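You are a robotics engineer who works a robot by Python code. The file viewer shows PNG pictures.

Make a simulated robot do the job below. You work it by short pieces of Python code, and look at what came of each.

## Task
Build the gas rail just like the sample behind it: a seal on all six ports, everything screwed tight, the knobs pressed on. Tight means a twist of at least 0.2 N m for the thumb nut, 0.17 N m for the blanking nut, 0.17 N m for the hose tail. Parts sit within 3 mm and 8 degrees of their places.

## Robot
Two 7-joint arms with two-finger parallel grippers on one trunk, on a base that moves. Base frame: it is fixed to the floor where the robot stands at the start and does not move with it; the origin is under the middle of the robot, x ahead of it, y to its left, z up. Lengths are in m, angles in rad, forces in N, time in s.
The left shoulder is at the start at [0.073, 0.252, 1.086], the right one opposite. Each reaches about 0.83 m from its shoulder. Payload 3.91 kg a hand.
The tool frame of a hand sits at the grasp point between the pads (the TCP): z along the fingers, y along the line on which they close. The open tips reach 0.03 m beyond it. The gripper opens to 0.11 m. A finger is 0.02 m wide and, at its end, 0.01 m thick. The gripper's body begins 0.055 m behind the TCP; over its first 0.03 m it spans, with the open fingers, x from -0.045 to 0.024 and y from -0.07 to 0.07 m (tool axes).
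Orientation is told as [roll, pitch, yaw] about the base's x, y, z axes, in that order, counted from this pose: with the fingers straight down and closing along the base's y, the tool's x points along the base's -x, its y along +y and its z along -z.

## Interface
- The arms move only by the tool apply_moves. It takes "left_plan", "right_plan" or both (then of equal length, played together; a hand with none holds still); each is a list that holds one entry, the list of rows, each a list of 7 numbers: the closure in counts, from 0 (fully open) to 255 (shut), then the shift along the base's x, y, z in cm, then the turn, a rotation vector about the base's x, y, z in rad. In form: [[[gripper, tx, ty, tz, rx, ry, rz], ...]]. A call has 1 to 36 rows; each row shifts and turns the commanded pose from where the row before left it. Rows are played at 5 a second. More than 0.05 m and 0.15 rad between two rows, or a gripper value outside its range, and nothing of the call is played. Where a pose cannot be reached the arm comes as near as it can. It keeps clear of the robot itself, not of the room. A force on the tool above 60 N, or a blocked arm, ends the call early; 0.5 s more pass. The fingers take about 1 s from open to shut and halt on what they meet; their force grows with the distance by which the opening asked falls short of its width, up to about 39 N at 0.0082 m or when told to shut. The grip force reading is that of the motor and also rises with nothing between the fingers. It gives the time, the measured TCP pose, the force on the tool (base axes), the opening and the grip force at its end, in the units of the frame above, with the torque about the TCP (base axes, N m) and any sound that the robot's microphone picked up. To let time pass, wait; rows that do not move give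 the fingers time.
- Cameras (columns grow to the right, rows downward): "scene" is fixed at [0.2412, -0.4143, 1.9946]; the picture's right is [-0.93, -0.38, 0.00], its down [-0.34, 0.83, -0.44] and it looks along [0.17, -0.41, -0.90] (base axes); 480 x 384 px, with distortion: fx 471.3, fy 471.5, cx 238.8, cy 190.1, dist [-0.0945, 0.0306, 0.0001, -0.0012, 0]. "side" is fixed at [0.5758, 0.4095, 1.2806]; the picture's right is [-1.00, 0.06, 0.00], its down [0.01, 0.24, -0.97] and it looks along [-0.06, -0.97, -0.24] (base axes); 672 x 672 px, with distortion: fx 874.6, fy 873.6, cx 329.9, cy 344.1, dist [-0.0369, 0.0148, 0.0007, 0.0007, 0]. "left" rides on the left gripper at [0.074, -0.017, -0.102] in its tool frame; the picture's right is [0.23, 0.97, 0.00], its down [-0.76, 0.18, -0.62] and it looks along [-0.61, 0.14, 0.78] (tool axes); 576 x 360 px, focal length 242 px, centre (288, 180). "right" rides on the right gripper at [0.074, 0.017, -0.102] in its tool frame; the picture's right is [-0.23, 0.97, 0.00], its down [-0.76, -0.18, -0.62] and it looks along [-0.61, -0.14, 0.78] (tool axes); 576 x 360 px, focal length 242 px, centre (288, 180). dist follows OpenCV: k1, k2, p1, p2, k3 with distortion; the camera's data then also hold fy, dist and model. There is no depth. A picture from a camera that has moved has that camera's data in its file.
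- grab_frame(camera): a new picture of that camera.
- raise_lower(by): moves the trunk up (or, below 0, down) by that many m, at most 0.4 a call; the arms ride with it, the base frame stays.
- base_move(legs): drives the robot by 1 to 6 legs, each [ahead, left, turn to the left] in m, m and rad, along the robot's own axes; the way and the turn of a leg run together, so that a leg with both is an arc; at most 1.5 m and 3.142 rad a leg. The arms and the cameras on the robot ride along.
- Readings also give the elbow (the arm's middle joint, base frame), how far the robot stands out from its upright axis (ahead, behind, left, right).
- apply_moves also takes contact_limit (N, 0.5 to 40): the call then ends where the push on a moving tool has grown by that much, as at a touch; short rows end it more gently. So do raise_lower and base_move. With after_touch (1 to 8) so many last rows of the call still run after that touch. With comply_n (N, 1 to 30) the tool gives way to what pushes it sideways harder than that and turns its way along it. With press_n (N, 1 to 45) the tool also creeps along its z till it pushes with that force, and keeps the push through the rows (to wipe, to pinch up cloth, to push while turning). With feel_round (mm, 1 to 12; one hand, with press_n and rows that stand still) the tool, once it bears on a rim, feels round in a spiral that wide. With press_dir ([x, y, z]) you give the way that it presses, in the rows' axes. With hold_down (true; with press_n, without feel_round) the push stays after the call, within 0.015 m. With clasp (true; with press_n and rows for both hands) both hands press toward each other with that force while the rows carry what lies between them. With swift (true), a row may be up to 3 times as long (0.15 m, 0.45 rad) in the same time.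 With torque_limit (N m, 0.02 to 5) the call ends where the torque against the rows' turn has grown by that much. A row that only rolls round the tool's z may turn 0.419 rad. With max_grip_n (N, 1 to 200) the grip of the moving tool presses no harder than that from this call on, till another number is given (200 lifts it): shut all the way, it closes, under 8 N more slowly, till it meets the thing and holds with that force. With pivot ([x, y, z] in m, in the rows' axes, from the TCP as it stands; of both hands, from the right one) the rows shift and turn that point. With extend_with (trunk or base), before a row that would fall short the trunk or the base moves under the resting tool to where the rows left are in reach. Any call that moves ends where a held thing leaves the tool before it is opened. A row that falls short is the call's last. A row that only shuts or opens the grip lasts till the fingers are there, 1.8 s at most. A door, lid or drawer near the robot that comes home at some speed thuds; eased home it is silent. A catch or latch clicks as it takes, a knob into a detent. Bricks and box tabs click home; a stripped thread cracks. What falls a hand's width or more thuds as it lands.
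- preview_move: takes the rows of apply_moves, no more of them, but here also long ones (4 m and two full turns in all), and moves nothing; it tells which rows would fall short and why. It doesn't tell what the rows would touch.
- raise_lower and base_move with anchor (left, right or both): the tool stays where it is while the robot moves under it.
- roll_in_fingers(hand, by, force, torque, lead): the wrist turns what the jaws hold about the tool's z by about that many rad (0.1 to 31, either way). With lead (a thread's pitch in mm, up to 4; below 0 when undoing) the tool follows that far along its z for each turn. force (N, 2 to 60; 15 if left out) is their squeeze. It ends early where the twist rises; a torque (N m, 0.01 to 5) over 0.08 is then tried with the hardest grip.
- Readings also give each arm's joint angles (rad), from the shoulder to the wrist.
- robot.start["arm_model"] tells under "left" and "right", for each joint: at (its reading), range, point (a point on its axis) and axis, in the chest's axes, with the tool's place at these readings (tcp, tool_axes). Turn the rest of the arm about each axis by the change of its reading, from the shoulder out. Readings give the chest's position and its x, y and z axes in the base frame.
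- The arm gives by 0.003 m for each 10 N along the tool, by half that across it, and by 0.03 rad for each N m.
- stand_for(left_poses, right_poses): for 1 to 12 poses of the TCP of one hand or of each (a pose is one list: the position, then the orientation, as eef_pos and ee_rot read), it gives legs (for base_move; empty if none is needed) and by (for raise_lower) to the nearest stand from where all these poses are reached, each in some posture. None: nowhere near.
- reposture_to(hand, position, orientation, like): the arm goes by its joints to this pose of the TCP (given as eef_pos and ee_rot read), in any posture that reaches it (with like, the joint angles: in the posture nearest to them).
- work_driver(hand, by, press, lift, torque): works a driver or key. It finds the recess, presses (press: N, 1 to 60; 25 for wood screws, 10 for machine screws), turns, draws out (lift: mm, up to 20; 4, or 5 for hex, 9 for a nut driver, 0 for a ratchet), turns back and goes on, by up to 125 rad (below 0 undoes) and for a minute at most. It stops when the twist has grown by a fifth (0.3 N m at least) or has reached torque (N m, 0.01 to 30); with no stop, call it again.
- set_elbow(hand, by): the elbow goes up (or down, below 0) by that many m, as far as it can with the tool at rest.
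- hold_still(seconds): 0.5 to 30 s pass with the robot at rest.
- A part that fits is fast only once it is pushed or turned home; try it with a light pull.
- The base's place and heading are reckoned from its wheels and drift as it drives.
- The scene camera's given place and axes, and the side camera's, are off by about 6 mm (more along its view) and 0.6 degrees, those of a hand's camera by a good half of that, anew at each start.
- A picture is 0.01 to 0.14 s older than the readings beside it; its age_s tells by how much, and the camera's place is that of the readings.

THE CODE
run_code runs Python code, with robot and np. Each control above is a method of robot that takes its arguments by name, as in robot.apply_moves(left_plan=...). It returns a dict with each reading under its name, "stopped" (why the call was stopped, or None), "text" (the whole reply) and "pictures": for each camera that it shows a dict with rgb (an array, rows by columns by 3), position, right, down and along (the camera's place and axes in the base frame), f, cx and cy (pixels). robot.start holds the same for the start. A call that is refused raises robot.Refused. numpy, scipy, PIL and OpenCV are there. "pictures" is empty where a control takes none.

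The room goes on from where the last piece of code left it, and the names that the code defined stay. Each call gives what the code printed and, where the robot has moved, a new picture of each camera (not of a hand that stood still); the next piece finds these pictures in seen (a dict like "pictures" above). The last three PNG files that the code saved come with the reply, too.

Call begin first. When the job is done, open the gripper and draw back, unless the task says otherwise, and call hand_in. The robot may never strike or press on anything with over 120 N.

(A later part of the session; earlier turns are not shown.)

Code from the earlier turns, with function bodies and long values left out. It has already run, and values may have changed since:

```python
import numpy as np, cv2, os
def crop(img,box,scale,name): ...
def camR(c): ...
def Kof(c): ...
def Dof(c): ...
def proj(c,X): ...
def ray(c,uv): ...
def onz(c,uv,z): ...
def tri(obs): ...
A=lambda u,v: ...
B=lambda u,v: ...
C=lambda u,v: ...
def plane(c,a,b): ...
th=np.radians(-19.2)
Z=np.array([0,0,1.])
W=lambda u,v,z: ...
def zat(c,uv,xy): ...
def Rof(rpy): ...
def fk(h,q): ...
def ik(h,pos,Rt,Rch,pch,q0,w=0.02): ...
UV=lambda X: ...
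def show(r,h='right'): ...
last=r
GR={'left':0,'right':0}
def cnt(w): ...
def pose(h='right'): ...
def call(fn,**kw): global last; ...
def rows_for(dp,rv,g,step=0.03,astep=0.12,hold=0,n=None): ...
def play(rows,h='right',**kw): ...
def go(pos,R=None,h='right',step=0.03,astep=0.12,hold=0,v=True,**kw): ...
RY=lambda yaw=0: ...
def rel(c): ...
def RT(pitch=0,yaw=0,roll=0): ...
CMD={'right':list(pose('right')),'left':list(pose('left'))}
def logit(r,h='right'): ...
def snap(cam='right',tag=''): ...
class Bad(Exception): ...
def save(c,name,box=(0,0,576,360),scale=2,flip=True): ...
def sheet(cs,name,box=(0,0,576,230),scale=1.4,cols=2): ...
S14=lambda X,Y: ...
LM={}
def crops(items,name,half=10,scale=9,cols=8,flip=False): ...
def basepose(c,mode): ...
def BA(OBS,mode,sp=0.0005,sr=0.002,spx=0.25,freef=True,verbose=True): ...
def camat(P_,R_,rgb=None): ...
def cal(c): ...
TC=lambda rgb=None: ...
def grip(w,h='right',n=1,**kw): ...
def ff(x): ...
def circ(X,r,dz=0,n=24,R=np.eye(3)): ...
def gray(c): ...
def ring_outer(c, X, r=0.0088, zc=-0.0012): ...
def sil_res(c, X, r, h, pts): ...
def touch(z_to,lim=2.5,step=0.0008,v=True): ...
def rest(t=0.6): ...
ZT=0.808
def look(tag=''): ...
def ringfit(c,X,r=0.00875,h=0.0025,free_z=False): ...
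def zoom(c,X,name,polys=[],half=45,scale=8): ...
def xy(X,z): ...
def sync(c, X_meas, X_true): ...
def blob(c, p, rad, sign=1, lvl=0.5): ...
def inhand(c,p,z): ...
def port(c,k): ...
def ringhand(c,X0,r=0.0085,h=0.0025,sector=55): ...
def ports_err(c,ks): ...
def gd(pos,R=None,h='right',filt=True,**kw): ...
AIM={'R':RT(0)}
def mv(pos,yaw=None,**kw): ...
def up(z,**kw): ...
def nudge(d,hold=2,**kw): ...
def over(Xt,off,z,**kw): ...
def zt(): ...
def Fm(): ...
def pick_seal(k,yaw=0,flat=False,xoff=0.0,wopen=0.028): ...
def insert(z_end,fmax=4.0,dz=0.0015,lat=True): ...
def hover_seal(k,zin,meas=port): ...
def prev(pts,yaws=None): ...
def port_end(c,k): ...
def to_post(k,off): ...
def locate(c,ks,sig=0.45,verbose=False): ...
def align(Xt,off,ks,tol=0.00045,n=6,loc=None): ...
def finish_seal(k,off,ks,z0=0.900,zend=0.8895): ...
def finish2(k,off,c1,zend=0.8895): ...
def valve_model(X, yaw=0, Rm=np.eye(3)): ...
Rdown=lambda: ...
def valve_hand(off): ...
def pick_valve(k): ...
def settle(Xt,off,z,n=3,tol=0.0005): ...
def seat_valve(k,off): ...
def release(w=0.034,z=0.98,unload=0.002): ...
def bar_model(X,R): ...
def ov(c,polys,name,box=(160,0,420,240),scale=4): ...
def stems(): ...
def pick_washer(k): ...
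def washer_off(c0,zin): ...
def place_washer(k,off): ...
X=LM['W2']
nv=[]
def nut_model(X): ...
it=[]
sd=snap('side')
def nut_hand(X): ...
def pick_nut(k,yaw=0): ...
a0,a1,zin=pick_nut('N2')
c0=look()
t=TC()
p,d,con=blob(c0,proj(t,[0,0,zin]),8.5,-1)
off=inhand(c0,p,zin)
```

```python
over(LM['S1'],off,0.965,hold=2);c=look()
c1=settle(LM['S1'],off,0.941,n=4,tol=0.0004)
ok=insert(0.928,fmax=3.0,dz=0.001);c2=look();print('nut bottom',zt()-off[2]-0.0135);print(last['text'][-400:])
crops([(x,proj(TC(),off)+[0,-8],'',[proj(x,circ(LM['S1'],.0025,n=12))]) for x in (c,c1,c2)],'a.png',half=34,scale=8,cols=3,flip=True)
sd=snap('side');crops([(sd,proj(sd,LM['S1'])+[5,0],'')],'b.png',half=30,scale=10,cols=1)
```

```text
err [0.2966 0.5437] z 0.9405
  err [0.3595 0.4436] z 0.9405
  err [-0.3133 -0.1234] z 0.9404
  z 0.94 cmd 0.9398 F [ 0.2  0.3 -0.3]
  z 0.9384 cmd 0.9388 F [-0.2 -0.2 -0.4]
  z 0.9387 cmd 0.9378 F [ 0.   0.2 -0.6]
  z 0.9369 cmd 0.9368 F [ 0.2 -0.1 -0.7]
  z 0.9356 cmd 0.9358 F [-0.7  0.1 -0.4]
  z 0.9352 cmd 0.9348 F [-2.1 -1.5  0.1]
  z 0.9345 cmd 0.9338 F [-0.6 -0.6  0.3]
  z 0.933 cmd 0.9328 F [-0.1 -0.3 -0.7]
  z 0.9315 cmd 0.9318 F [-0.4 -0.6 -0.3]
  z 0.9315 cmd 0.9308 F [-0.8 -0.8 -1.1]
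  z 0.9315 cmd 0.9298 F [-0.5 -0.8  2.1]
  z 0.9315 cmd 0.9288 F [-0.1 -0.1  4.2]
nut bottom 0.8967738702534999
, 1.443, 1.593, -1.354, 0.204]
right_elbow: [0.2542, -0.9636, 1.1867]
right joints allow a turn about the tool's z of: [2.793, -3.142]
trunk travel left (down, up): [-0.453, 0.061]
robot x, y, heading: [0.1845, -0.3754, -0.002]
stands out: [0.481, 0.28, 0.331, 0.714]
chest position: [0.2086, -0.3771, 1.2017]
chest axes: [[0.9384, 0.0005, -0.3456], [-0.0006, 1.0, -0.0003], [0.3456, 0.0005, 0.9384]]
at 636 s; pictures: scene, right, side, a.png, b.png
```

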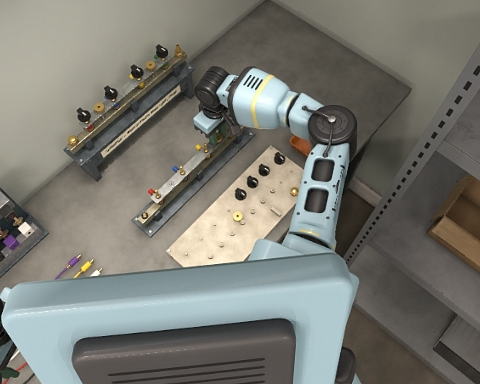

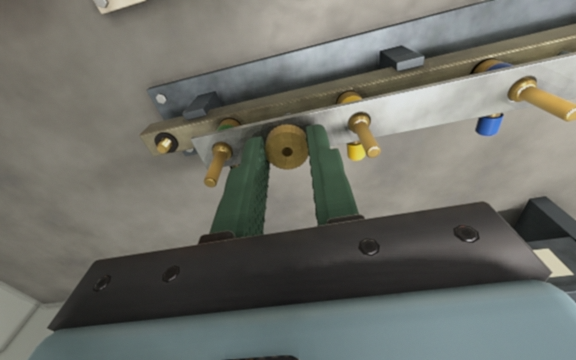

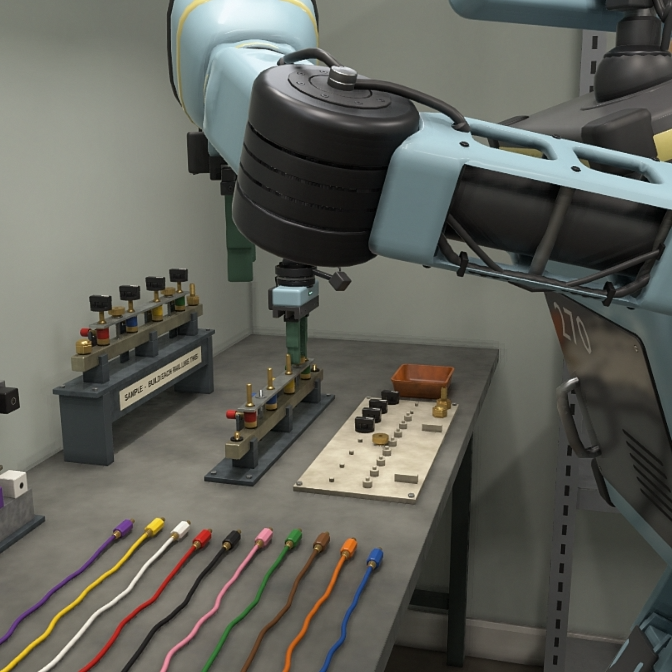

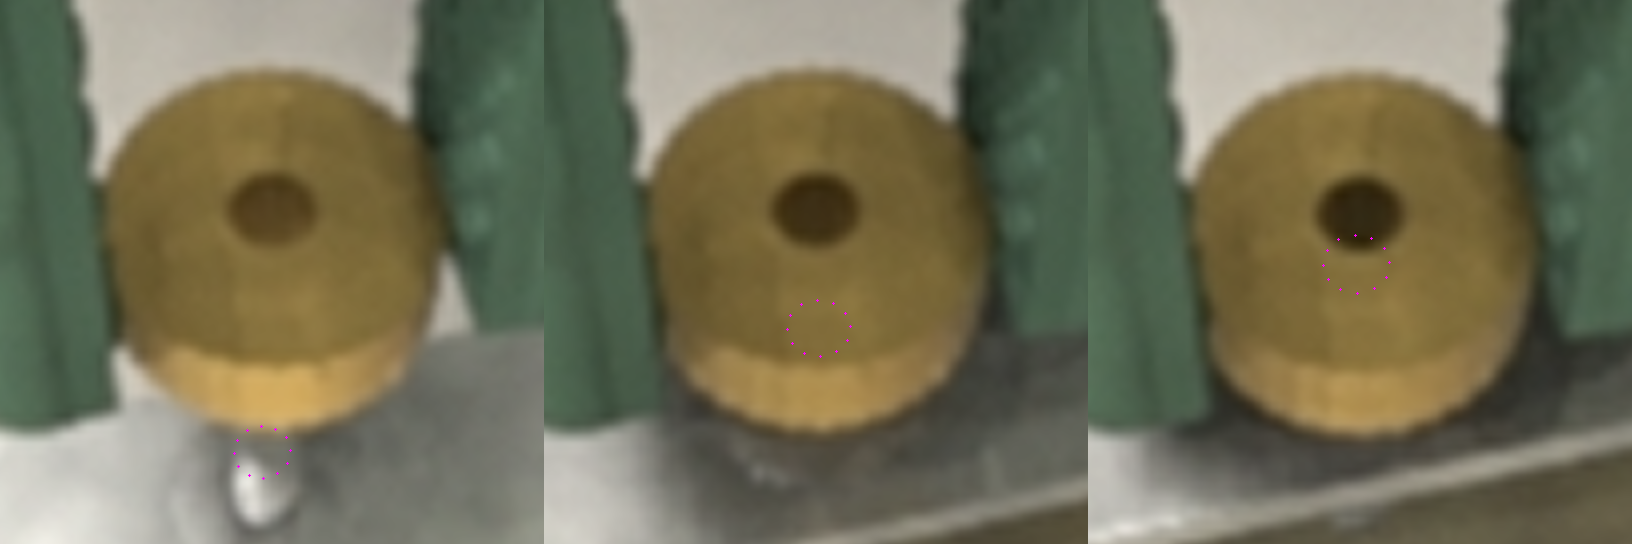

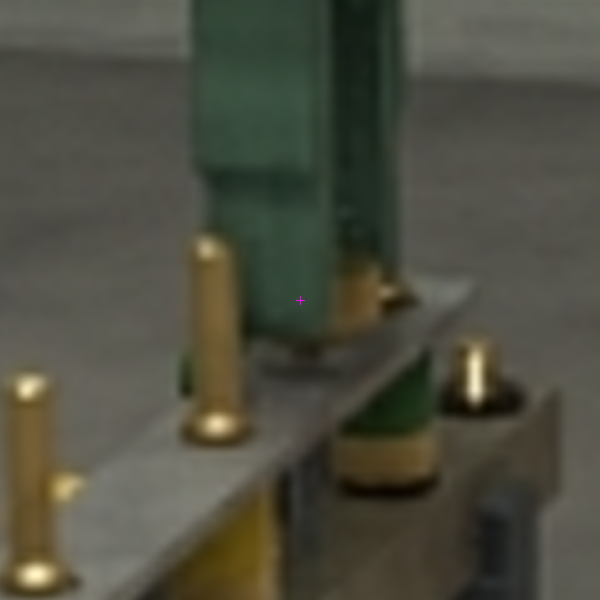

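```python
def turn(ang,n=None,**kw):
    zt_=pose()[1][:,2] if False else np.array([0,0,-1.])
    n=n or int(np.ceil(abs(ang)/0.14))
    r=play([[GR['right'],0,0,0,*(zt_*ang/n)] for _ in range(n)]+[[GR['right'],0,0,0,0,0,0]]*2,**kw)
    CMD['right']=list(pose());AIM['R']=RT(0,last['right_ee_rot'][2]-th)
    show(r);print('  Fmean',Fm(),[l for l in r['text'].split('\n') if not l.startswith(('left','right','clock','trunk','robot','stands','chest'))]);return r
r=turn(2.4,press_n=4,torque_limit=0.12);print(last['right_joint angles'])
c2=look();crops([(c2,proj(TC(),off)+[0,-8],'')],'a.png',half=34,scale=8,cols=1,flip=True)
sd=snap('side');crops([(sd,proj(sd,LM['S1'])+[5,0],'')],'b.png',half=30,scale=10,cols=1)
```

```text
t 639.7 stop None | uvz [ 0.8589 -0.7918  0.9314] rot [-0.001, -0.003, -2.736] F [-1.4, -1.9, 3.2] M [-0.05, 0.04, 0.03] w 0.0255 gf 14.9 elb [ 0.56  -0.822  1.184]
  Fmean [-1.2321 -1.7527  3.39  ] []
[0.405, 1.564, -0.269, 1.443, 1.59, -1.356, 2.606]
at 640 s; pictures: scene, right, side, a.png, b.png
```

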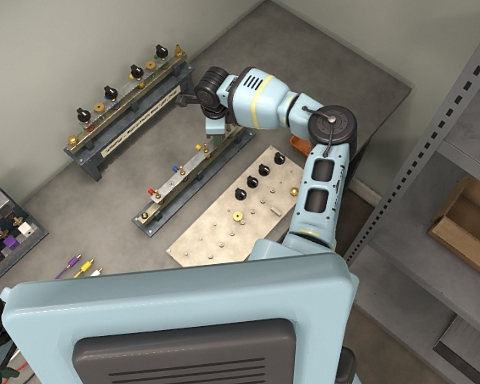

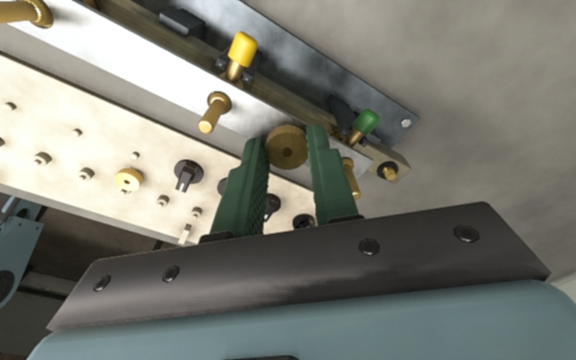

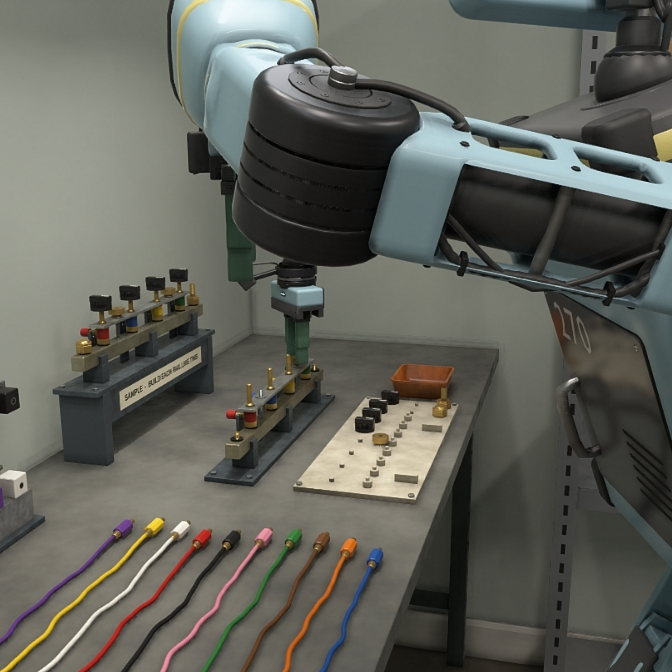

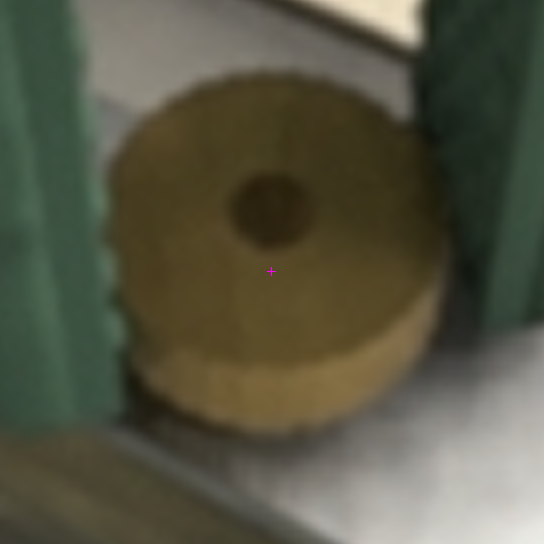

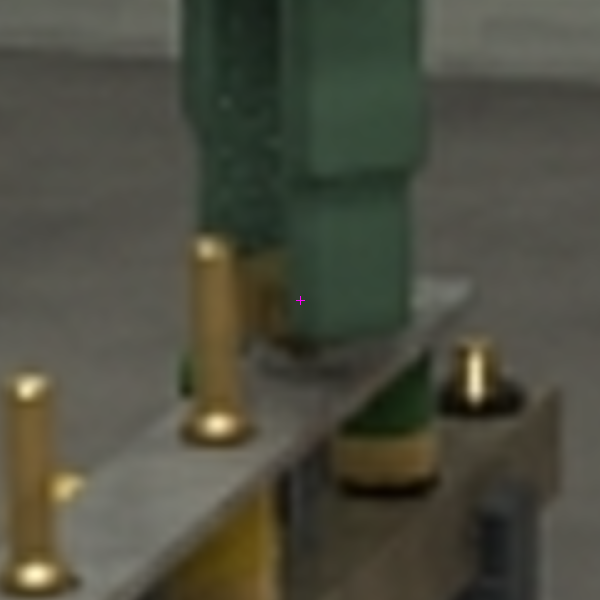

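```python
CMD['right'][0]=xy(CMD['right'][0],0.9293)
for k in range(3):
    nudge(Z*0.0015,hold=3);print(zt(),Fm())
    if Fm()[2]<-2.5:break
```

```text
0.9314 [ 0.3806 -0.7887  0.49  ]
0.9314 [ 0.3228 -0.0147 -2.25  ]
0.9314 [-1.869  -0.7144 -4.97  ]
at 642 s; pictures: scene, side
```

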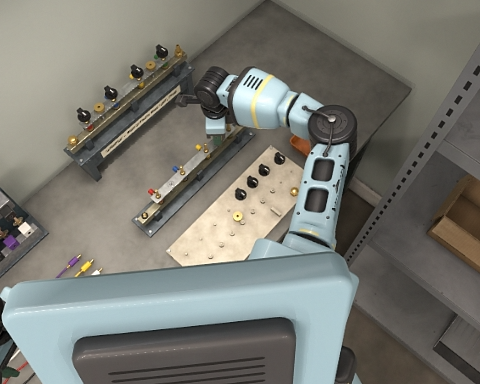

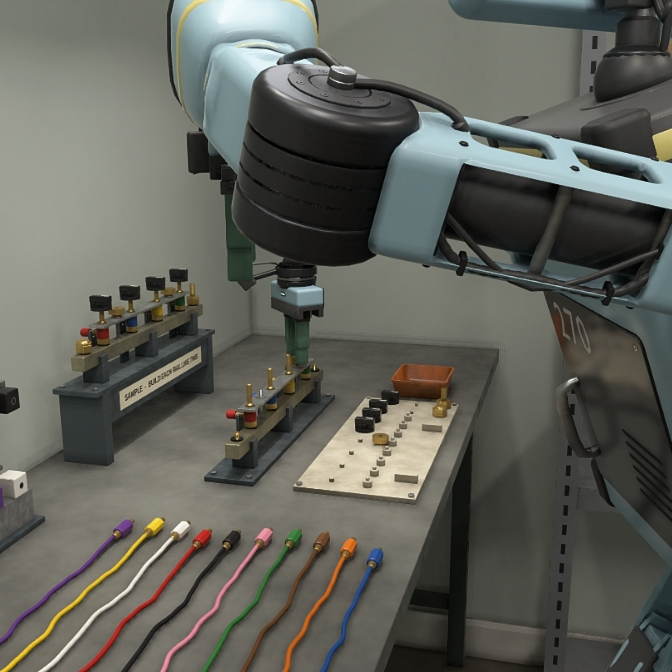

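```python
nudge(-Z*0.0027,hold=2);print(Fm());grip(0.036,n=2)
CMD['right'][0]=pose()[0]
AIM['R']=RT(0);mv(xy(LM['S1'],0.9312),hold=2);show(last)
def nut_see(c,ztop):
    t=TC(c['rgb']);zin=c['P'][2]-ztop
    p,d,con=blob(c,proj(t,[0,0,zin]),8.5,-1);return inhand(c,p,zin),d,p
c=look();o,d,p=nut_see(c,0.9100);print(o*1000,d,p)
e=c['R']@o;e[2]=0
if np.linalg.norm(e)>0.0005: nudge(e);c=look();o,d,p=nut_see(c,0.9100);print(o*1000,d,p)
def roll(**kw):
    r=call('roll_in_fingers',hand='right',**kw);CMD['right']=list(pose());GR['right']=cnt(r['right_grip_width'])
    show(r);print([l for l in r['text'].split('\n') if not l.startswith(('left','right_','clock','trunk','robot','stands','chest'))],r['right_joint angles']);return r
sd0=snap('side')
r=roll(by=12.5,force=15,lead=1.0)
c2=look();crops([(x,proj(TC(),off)+[0,-8],'') for x in (c,c2)],'a.png',half=34,scale=8,cols=2,flip=True)
sd=snap('side');crops([(x,proj(sd,LM['S1'])+[5,0],'') for x in (sd0,sd)],'b.png',half=30,scale=10,cols=2)
```

```text
[-2.9339 -1.7311 -0.55  ]
t 643.9 stop None | uvz [ 0.8604 -0.7906  0.9308] rot [-0.001, 0.006, -2.732] F [0.0, -0.1, -0.1] M [0.02, 0.02, 0.0] w 0.0362 gf 0.0 elb [ 0.558 -0.824  1.19 ]
t 648.6 stop None | uvz [ 0.8571 -0.792   0.9306] rot [-0.003, 0.0, -0.333] F [0.0, 0.2, -0.3] M [0.0, 0.02, 0.01] w 0.0362 gf 0.1 elb [ 0.56  -0.824  1.194]
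[-0.724   0.5581 20.1751] 9.570920106795828 [288.0024 154.7634]
[ 0.0416  0.1055 20.4665] 9.677491517345677 [286.9394 153.5516]
t 695.7 stop None | uvz [ 0.8578 -0.7925  0.9273] rot [0.004, 0.017, -0.277] F [-0.3, -0.4, 0.6] M [-0.02, 0.02, 0.0] w 0.0389 gf 0.0 elb [ 0.56  -0.823  1.176]
['fingers rolled: 12.497', 'strokes: 6'] [0.393, 1.529, -0.222, 1.428, 1.562, -1.4, 0.14]
at 696 s; pictures: scene, right, side, a.png, b.png
```

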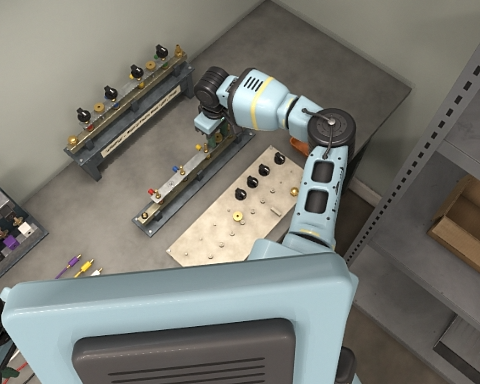

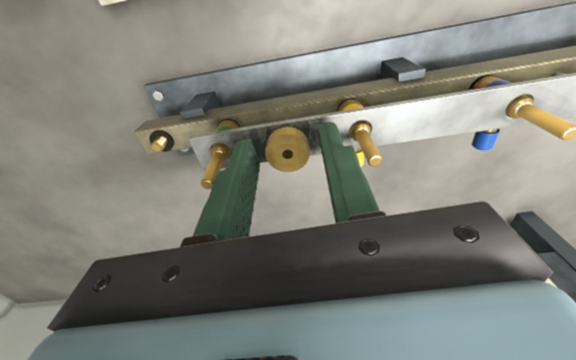

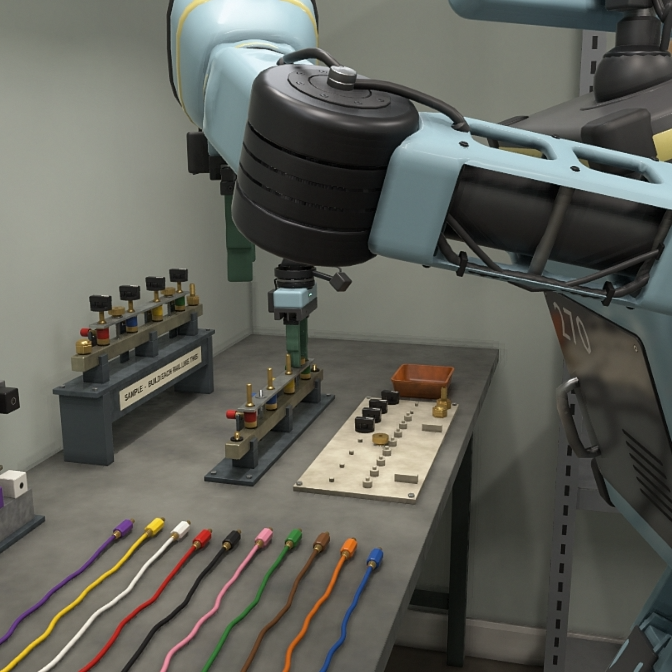

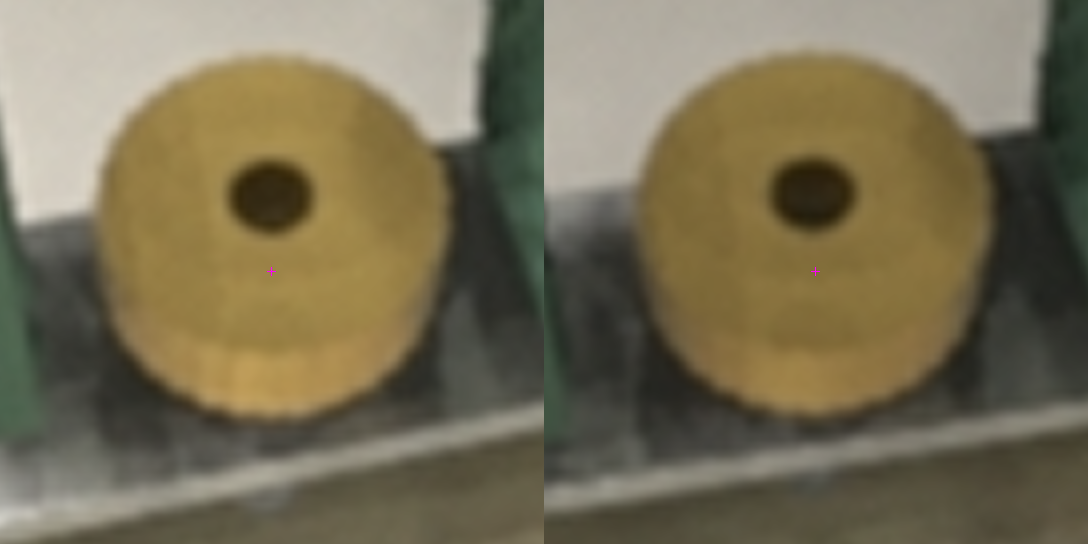

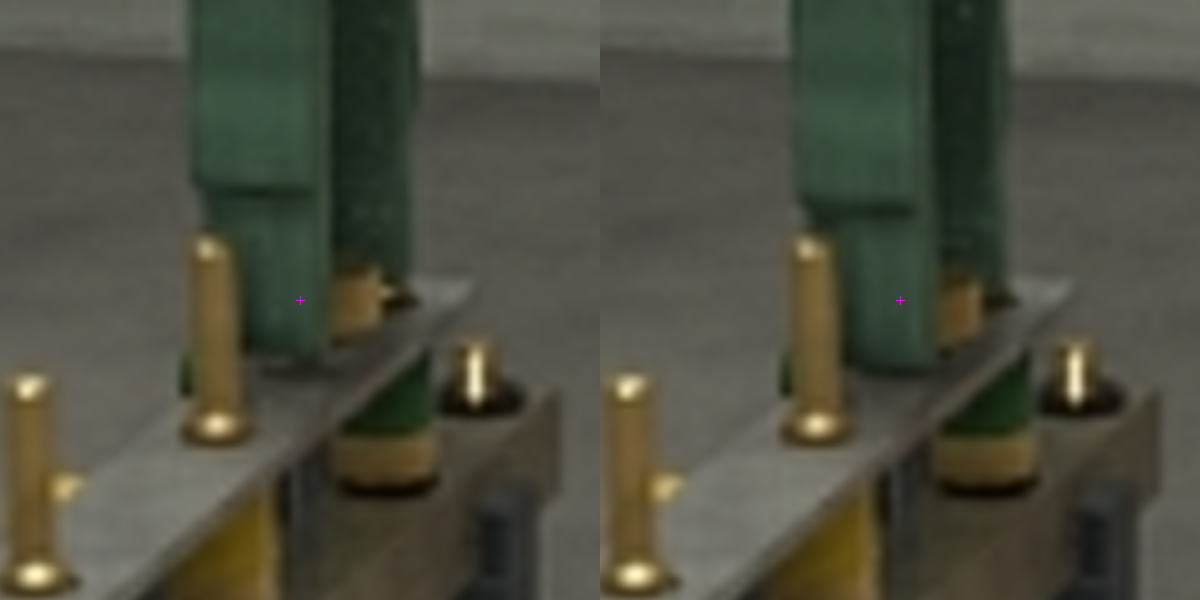

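```python
def centre_on_nut(k,ztop,zoff=0.021):
    AIM['R']=RT(0);mv(xy(LM[k],ztop+zoff),hold=2)
    for it in range(3):
        c=look();o,d,p=nut_see(c,ztop);print(' nut',o*1000,round(d,2),'tcp',UV(c['P']));e=c['R']@o;e[2]=0
        if np.linalg.norm(e)<0.0005: break
        nudge(e*0.8)
    return c
c=centre_on_nut('S1',0.908)
r=roll(by=22,force=15,lead=0.9)
c2=look();crops([(x,proj(TC(),off)+[0,-8],'') for x in (c,c2)],'a.png',half=34,scale=8,cols=2,flip=True)
sd=snap('side');crops([(x,proj(sd,LM['S1'])+[5,0],'') for x in (sd0,sd)],'b.png',half=30,scale=10,cols=2)
```

```text
nut [ 1.8211 -0.5138 20.4739] 9.67 tcp [ 0.858  -0.7913  0.9285]
 nut [-0.3301 -0.6951 21.5133] 9.61 tcp [ 0.8573 -0.7913  0.9295]
 nut [ 0.9231  0.4588 21.1708] 9.69 tcp [ 0.858  -0.7921  0.9292]
t 756.9 stop it turns too hard, or the strokes slip, at about 0.33 N m | uvz [ 0.8594 -0.7908  0.9277] rot [0.0, -0.004, 0.85] F [-0.4, -0.5, -0.3] M [0.01, -0.01, -0.01] w 0.0394 gf 0.1 elb [ 0.557 -0.822  1.186]
['fingers rolled: 10.35', 'strokes: 8', 'stopped: it turns too hard, or the strokes slip, at about 0.33 N m'] [0.389, 1.564, -0.264, 1.443, 1.597, -1.342, -0.981]
at 757 s; pictures: scene, right, side, a.png, b.png
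```

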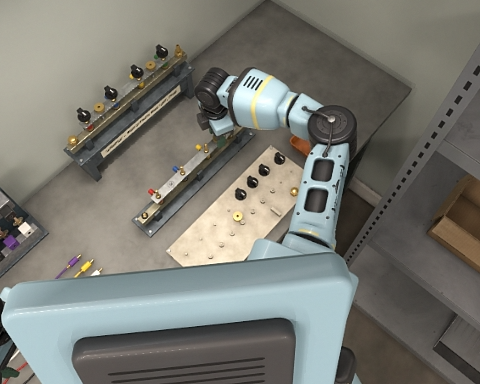

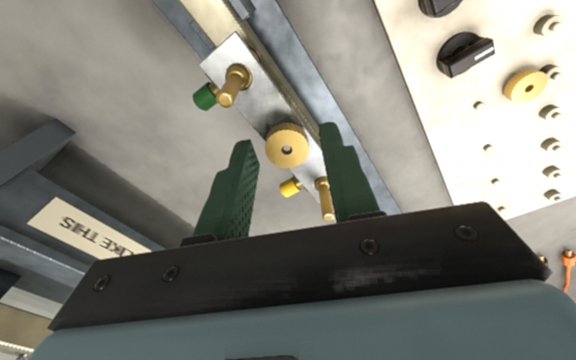

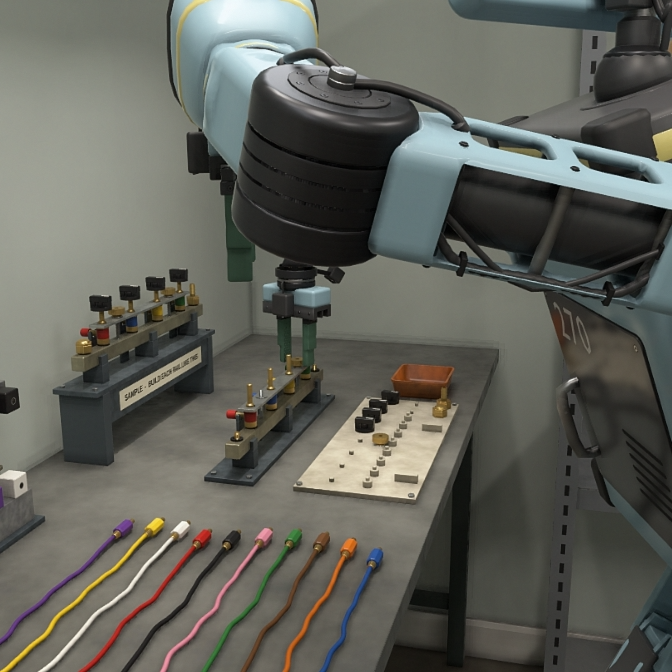

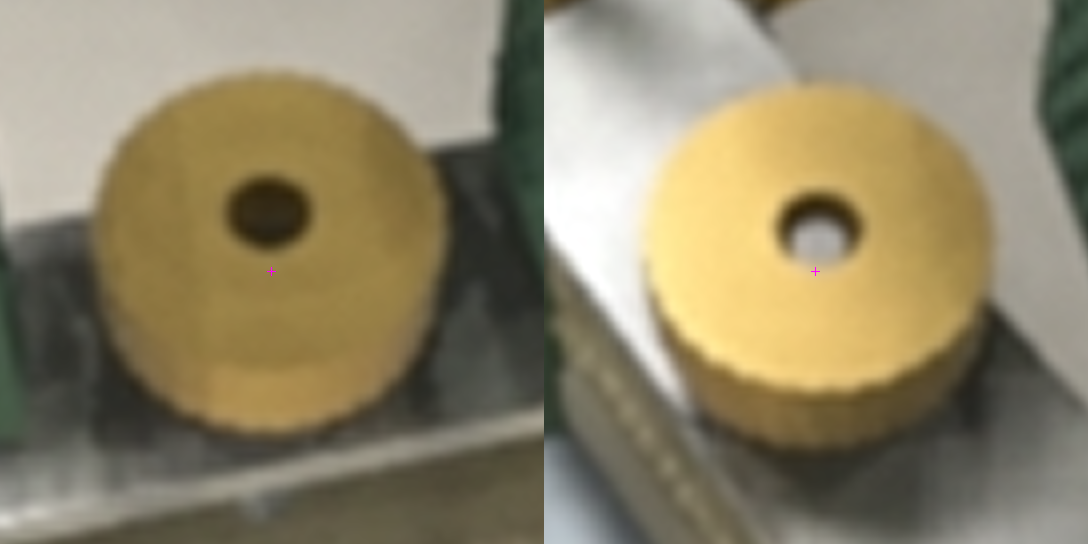

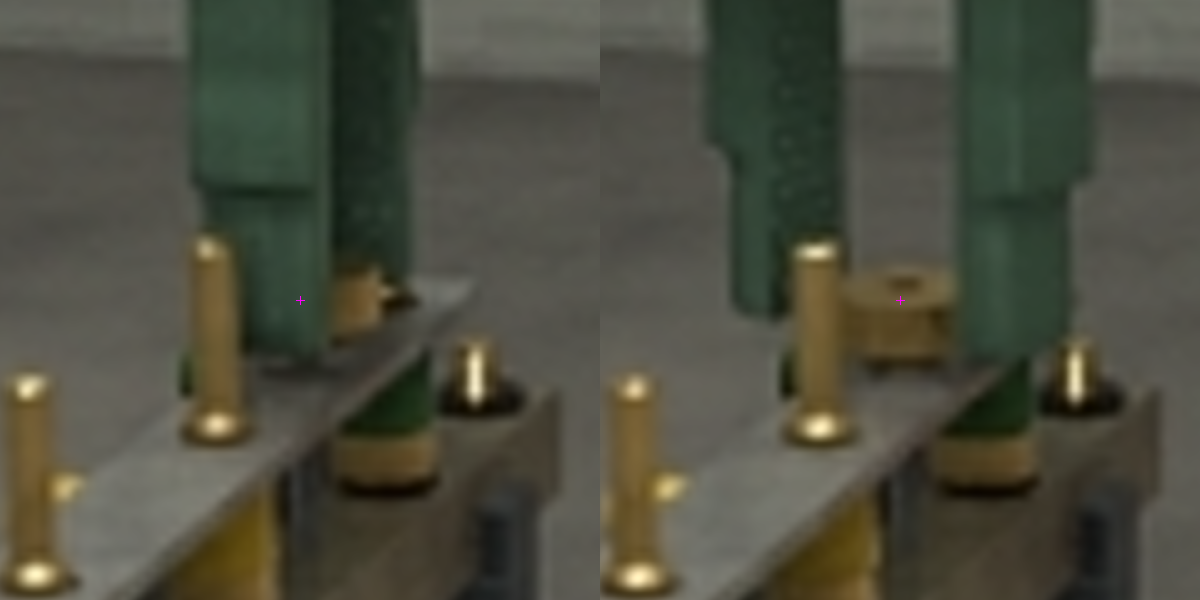

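```python
nudge(Z*0.015,step=0.005,hold=0);up(0.985);mv(W(0.78,-0.72,0.985),0);mv(xy(LM['N1'],0.93))
a0,a1,zin=pick_nut('N1');print(zin)
over(LM['S0'],[0,0,0],0.985,hold=2,yaw=0);c0=look();t=TC()
p,d,con=blob(c0,proj(t,[0,0,zin]),8.5,-1);off=inhand(c0,p,zin);print(off*1000,d)
crops([(x,proj(t,off),'',[proj(t,nut_hand(off))]) for x in (a0,a1,c0)],'c.png',half=34,scale=8,cols=3,flip=True)
if 9<d<10.5 and last['right_grip_width']>0.024:
    over(LM['S0'],off,0.965,hold=2);c=look()
    c1=settle(LM['S0'],off,0.941,n=4,tol=0.0004)
    ok=insert(0.9265,fmax=3.0,dz=0.001);c2=look();print('nut bottom',zt()-off[2]-0.0135)
    crops([(x,proj(TC(),off)+[0,-8],'',[proj(x,circ(LM['S0'],.0025,n=12))]) for x in (c,c1,c2)],'a.png',half=34,scale=8,cols=3,flip=True)
```

```text
err [0.6747 0.1919] z 0.8613
  err [ 0.0608 -0.3491] z 0.8423
[-0.2161  0.3165 -0.24  ]
t 769.8 stop None | uvz [ 0.6896 -0.6811  0.8413] rot [0.001, 0.002, -0.335] F [0.3, -1.0, -1.1] M [0.01, -0.04, -0.03] w 0.0252 gf 14.6 elb [ 0.542 -0.826  1.263]
[ 0.1118 -0.3211 -0.1   ]
[ 0.2337 -0.2151 -0.52  ]
t 772.9 stop None | uvz [ 0.6895 -0.6816  0.9855] rot [0.002, 0.004, -0.335] F [1.0, 0.5, 0.0] M [-0.03, 0.03, 0.04] w 0.0252 gf 14.4 elb [ 0.481 -0.794  1.37 ]
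0.020588868711874042
[ 1.1412  0.0536 20.5889] 9.686623812967818
  err [-0.4913 -0.1317] z 0.9407
  err [-0.4932 -0.1454] z 0.9407
  err [-0.4501 -0.132 ] z 0.9407
  err [ 0.3764 -0.0057] z 0.9404
  z 0.9394 cmd 0.9402 F [ 0.   0.3 -0.4]
  z 0.9393 cmd 0.9392 F [-0.1 -0.2 -0.3]
  z 0.9393 cmd 0.9382 F [ 0.1 -0.  -0.4]
  z 0.9363 cmd 0.9372 F [ 0.   0.4 -0.4]
  z 0.935 cmd 0.9362 F [ 0.1 -0.1 -0. ]
  z 0.9351 cmd 0.9352 F [-0.1  0.2 -0.6]
  z 0.9334 cmd 0.9342 F [ 0.1  0.1 -0.6]
  z 0.9334 cmd 0.9332 F [ 0.2  0.4 -0.1]
  z 0.9313 cmd 0.9322 F [-0.   0.1 -0.2]
  z 0.931 cmd 0.9312 F [-0.   0.2 -0.2]
  z 0.931 cmd 0.9302 F [-0.1 -0.4  2.8]
  z 0.931 cmd 0.9292 F [-1.2 -0.8  4.4]
nut bottom 0.896911131288126
at 790 s; pictures: scene, right, side, c.png, a.png
```

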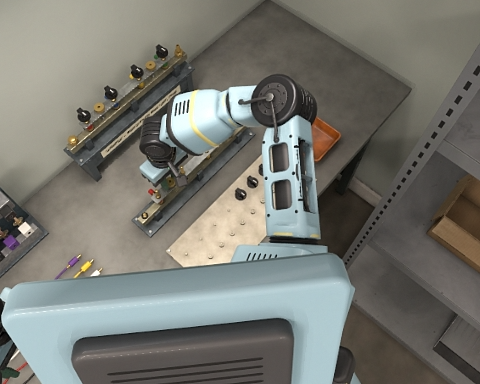

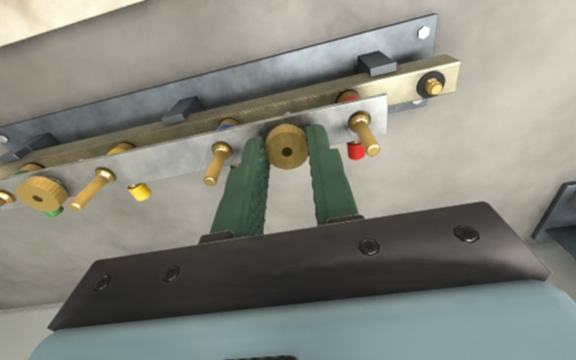

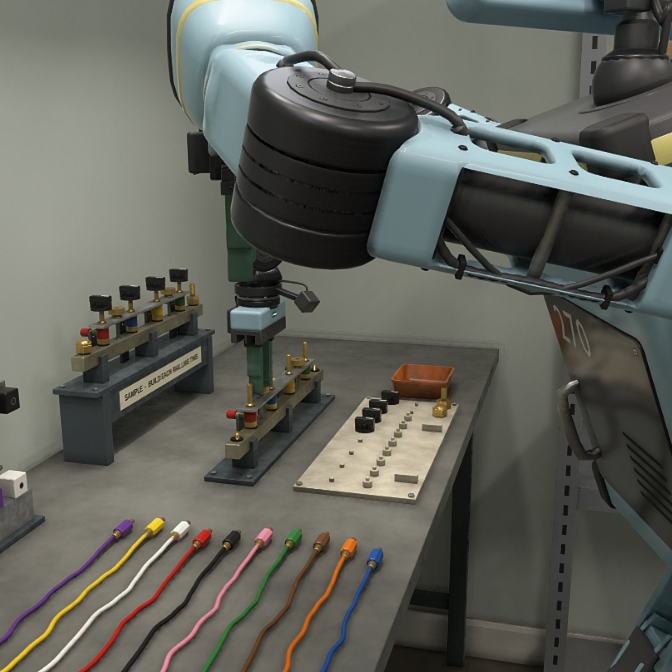

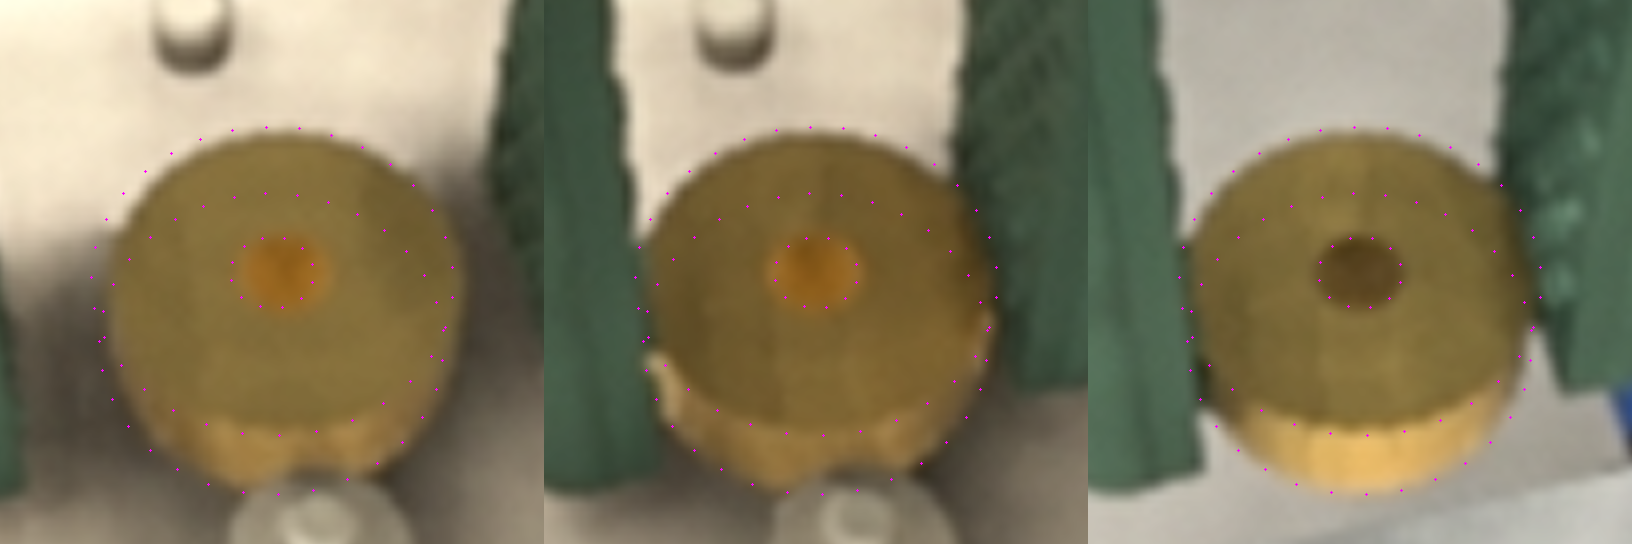

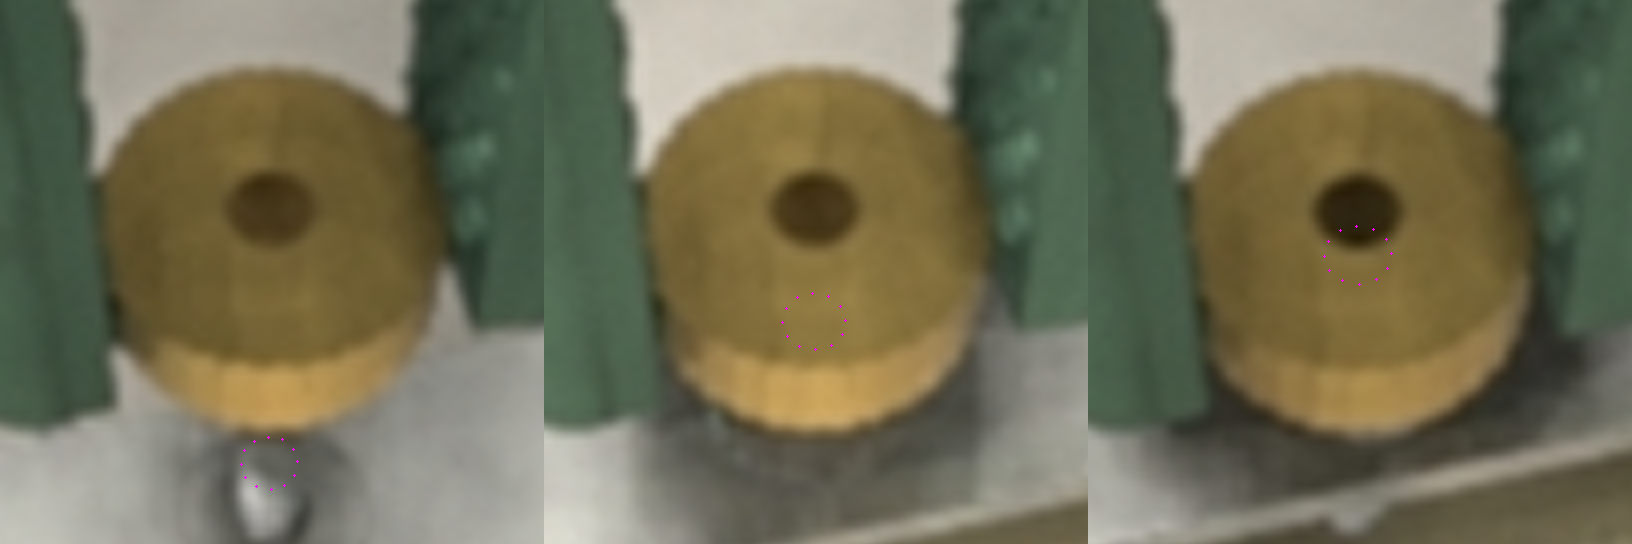

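```python
print(last['right_joint angles'],last["right joints allow a turn about the tool's z of"]);show(last)
room=last["right joints allow a turn about the tool's z of"][0]
ang=min(2.2,room-0.25)
pv=pose()[1]@np.array([off[0],0,0]);pv[2]=0
r=turn(ang,press_n=4,torque_limit=0.12,pivot=[float(x) for x in pv]);print(last['right_joint angles'])
def pulltest():
    z0=zt();CMD['right'][0]=xy(CMD['right'][0],z0-0.002);n=0
    for k in range(4):
        nudge(Z*0.0015,hold=3);n+=1;print('  pull',zt(),Fm())
        if Fm()[2]<-2.5:break
    held=Fm()[2]<-2.5
    nudge(-Z*(0.0015*n-0.002),hold=2);print('  back',zt(),Fm());return held
print(pulltest())
```

```text
[-0.403, 2.028, 0.264, 1.77, 1.831, -0.988, 0.693] [2.793, -3.665]
t 789.9 stop None | uvz [ 0.8588 -0.6121  0.931 ] rot [0.001, 0.002, -0.335] F [-1.3, -0.5, 4.7] M [0.04, 0.06, 0.0] w 0.0252 gf 14.6 elb [ 0.639 -0.756  1.283]
t 793.9 stop None | uvz [ 0.8581 -0.612   0.9285] rot [0.003, 0.002, -2.538] F [4.9, -0.6, 4.1] M [-0.01, -0.03, 0.01] w 0.0248 gf 13.5 elb [ 0.656 -0.72   1.323]
  Fmean [4.5929 0.6464 4.14  ] []
[-0.344, 2.208, 0.044, 1.778, 2.028, -0.794, 2.812]
  pull 0.9285 [ 4.9701  1.0531 -0.59  ]
  pull 0.9285 [ 5.9212  2.062  -2.99  ]
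  back 0.9285 [ 6.1267  1.5935 -1.8   ]
True
at 796 s; pictures: scene, right, side
```

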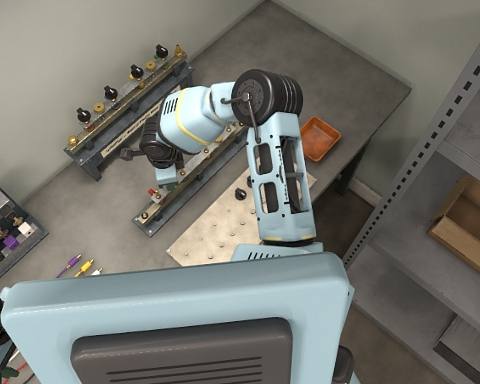

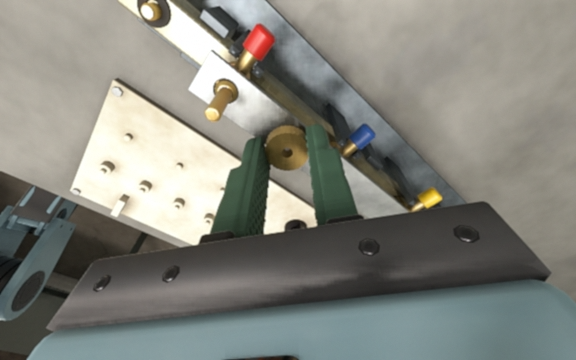

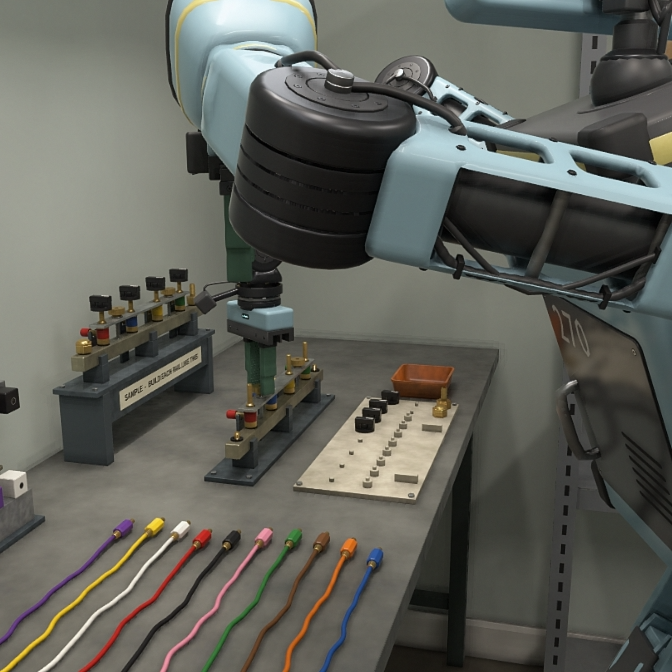

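```python
grip(0.036,n=2);CMD['right']=list(pose());AIM['R']=RT(0,last['right_ee_rot'][2]-th)
nudge(Z*0.015,step=0.005,hold=0);up(0.975);mv(xy(LM['S0'],0.975),0,hold=2)
r=call('set_elbow',hand='right',by=-0.17);show(r);print(r['right_joint angles']);CMD['right']=list(pose())
mv(xy(LM['S0'],0.95),0,hold=2)
c=centre_on_nut('S0',0.9098)
sd0=snap('side')
r=roll(by=12.5,force=15,lead=0.9)
c2=look();crops([(x,proj(TC(),off)+[0,-8],'') for x in (c,c2)],'a.png',half=34,scale=8,cols=2,flip=True)
sd=snap('side');crops([(x,proj(sd,LM['S0'])+[5,0],'') for x in (sd0,sd)],'b.png',half=30,scale=10,cols=2)
```

```text
t 798.0 stop None | uvz [ 0.8581 -0.6121  0.9285] rot [-0.002, 0.002, -2.546] F [-0.3, 0.3, 1.1] M [-0.01, 0.01, 0.01] w 0.0359 gf 0.0 elb [ 0.655 -0.721  1.326]
t 806.6 stop None | uvz [ 0.8579 -0.6116  0.9746] rot [0.004, -0.006, -0.326] F [-1.9, 0.1, -1.5] M [-0.02, -0.08, -0.02] w 0.0359 gf 0.0 elb [ 0.61  -0.795  1.196]
[-1.009, 1.742, 1.285, 1.808, 1.578, -1.466, 0.731]
 nut [ 1.8411  0.104  21.1086] 9.76 tcp [ 0.8589 -0.6115  0.9309]
 nut [ 0.5566 -0.0714 21.0004] 9.66 tcp [ 0.8577 -0.6118  0.9308]
 nut [ 0.7031  0.0189 21.0667] 9.58 tcp [ 0.8575 -0.6119  0.9309]
t 856.7 stop None | uvz [ 0.8573 -0.6116  0.9301] rot [-0.001, 0.011, -0.271] F [0.0, -0.3, -0.3] M [-0.03, 0.0, 0.01] w 0.0395 gf 0.2 elb [ 0.636 -0.763  1.271]
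['fingers rolled: 12.497', 'strokes: 6'] [-0.456, 1.977, 0.356, 1.765, 1.787, -1.051, 0.637]
at 857 s; pictures: scene, right, side, a.png, b.png
```

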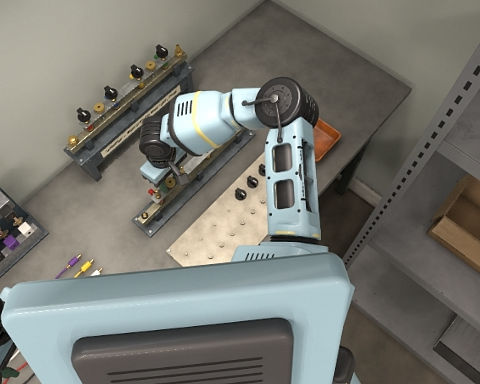

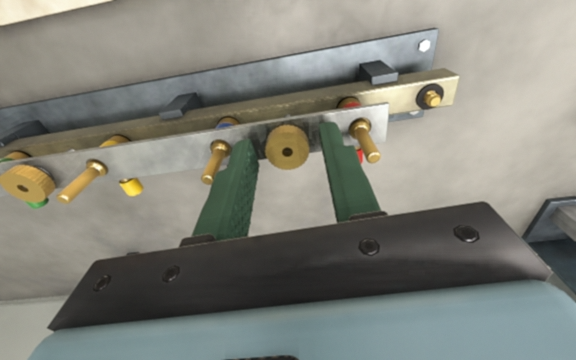

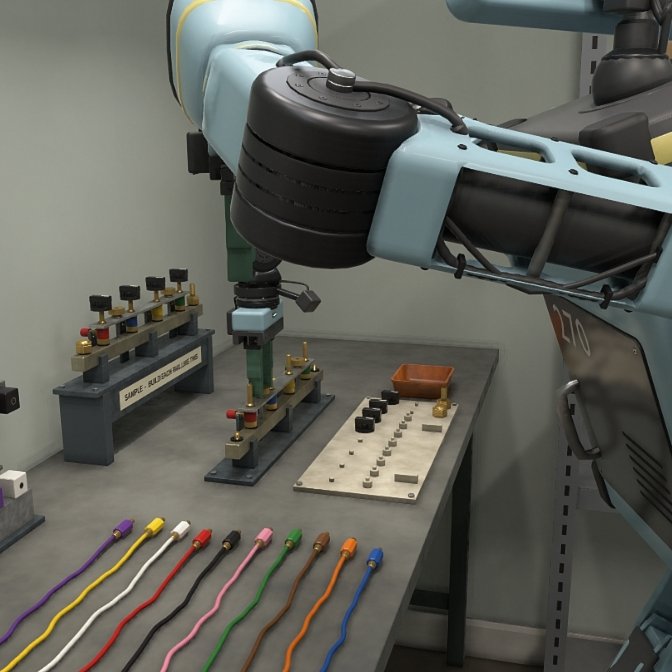

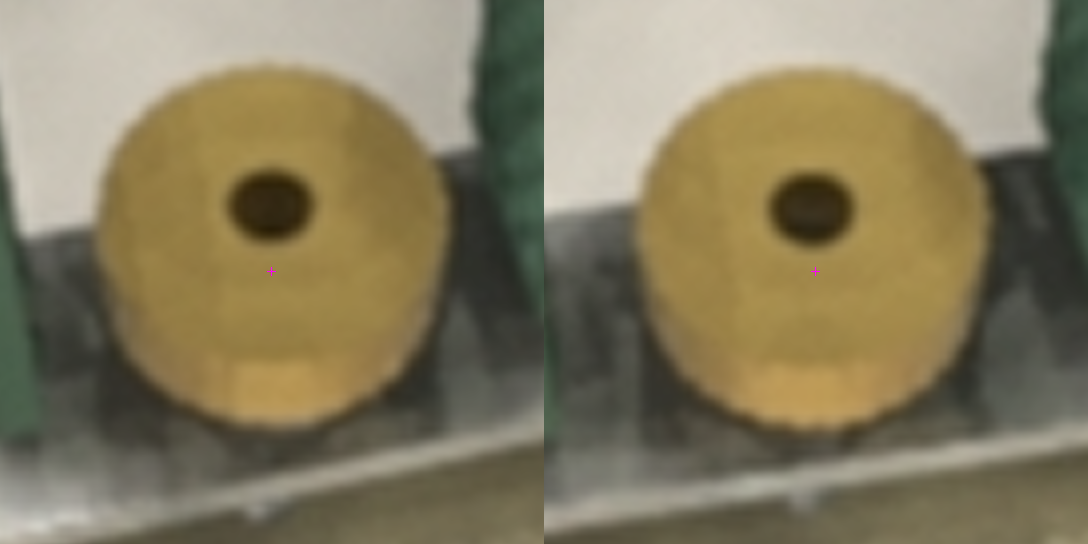

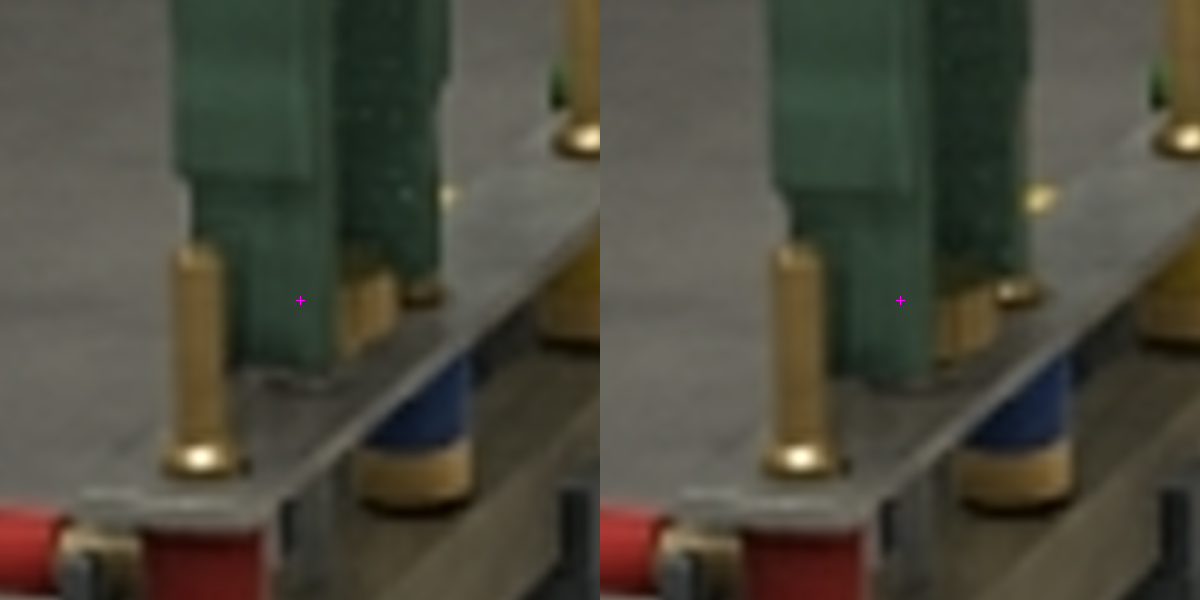

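```python
c=centre_on_nut('S0',0.9078)
r=roll(by=18,force=15,lead=0.9)
c2=look();crops([(x,proj(TC(),off)+[0,-8],'') for x in (c,c2)],'a.png',half=34,scale=8,cols=2,flip=True)
sd=snap('side');crops([(x,proj(sd,LM['S0'])+[5,0],'') for x in (sd0,sd)],'b.png',half=30,scale=10,cols=2)
```

```text
nut [ 2.4075 -0.047  20.3026] 9.82 tcp [ 0.8593 -0.6116  0.9281]
 nut [ 1.0241 -0.1995 20.2538] 9.71 tcp [ 0.8579 -0.6113  0.9281]
 nut [-0.1169  0.3722 20.915 ] 9.62 tcp [ 0.8573 -0.6116  0.9287]
t 918.8 stop it turns too hard, or the strokes slip, at about 0.32 N m | uvz [ 0.8589 -0.6119  0.9271] rot [0.0, -0.003, 0.259] F [-0.8, 0.1, -0.6] M [0.01, -0.02, -0.02] w 0.0392 gf 0.1 elb [ 0.636 -0.766  1.268]
['fingers rolled: 10.926', 'strokes: 8', 'stopped: it turns too hard, or the strokes slip, at about 0.32 N m'] [-0.454, 1.969, 0.353, 1.773, 1.766, -1.035, 0.119]
at 919 s; pictures: scene, right, side, a.png, b.png
```

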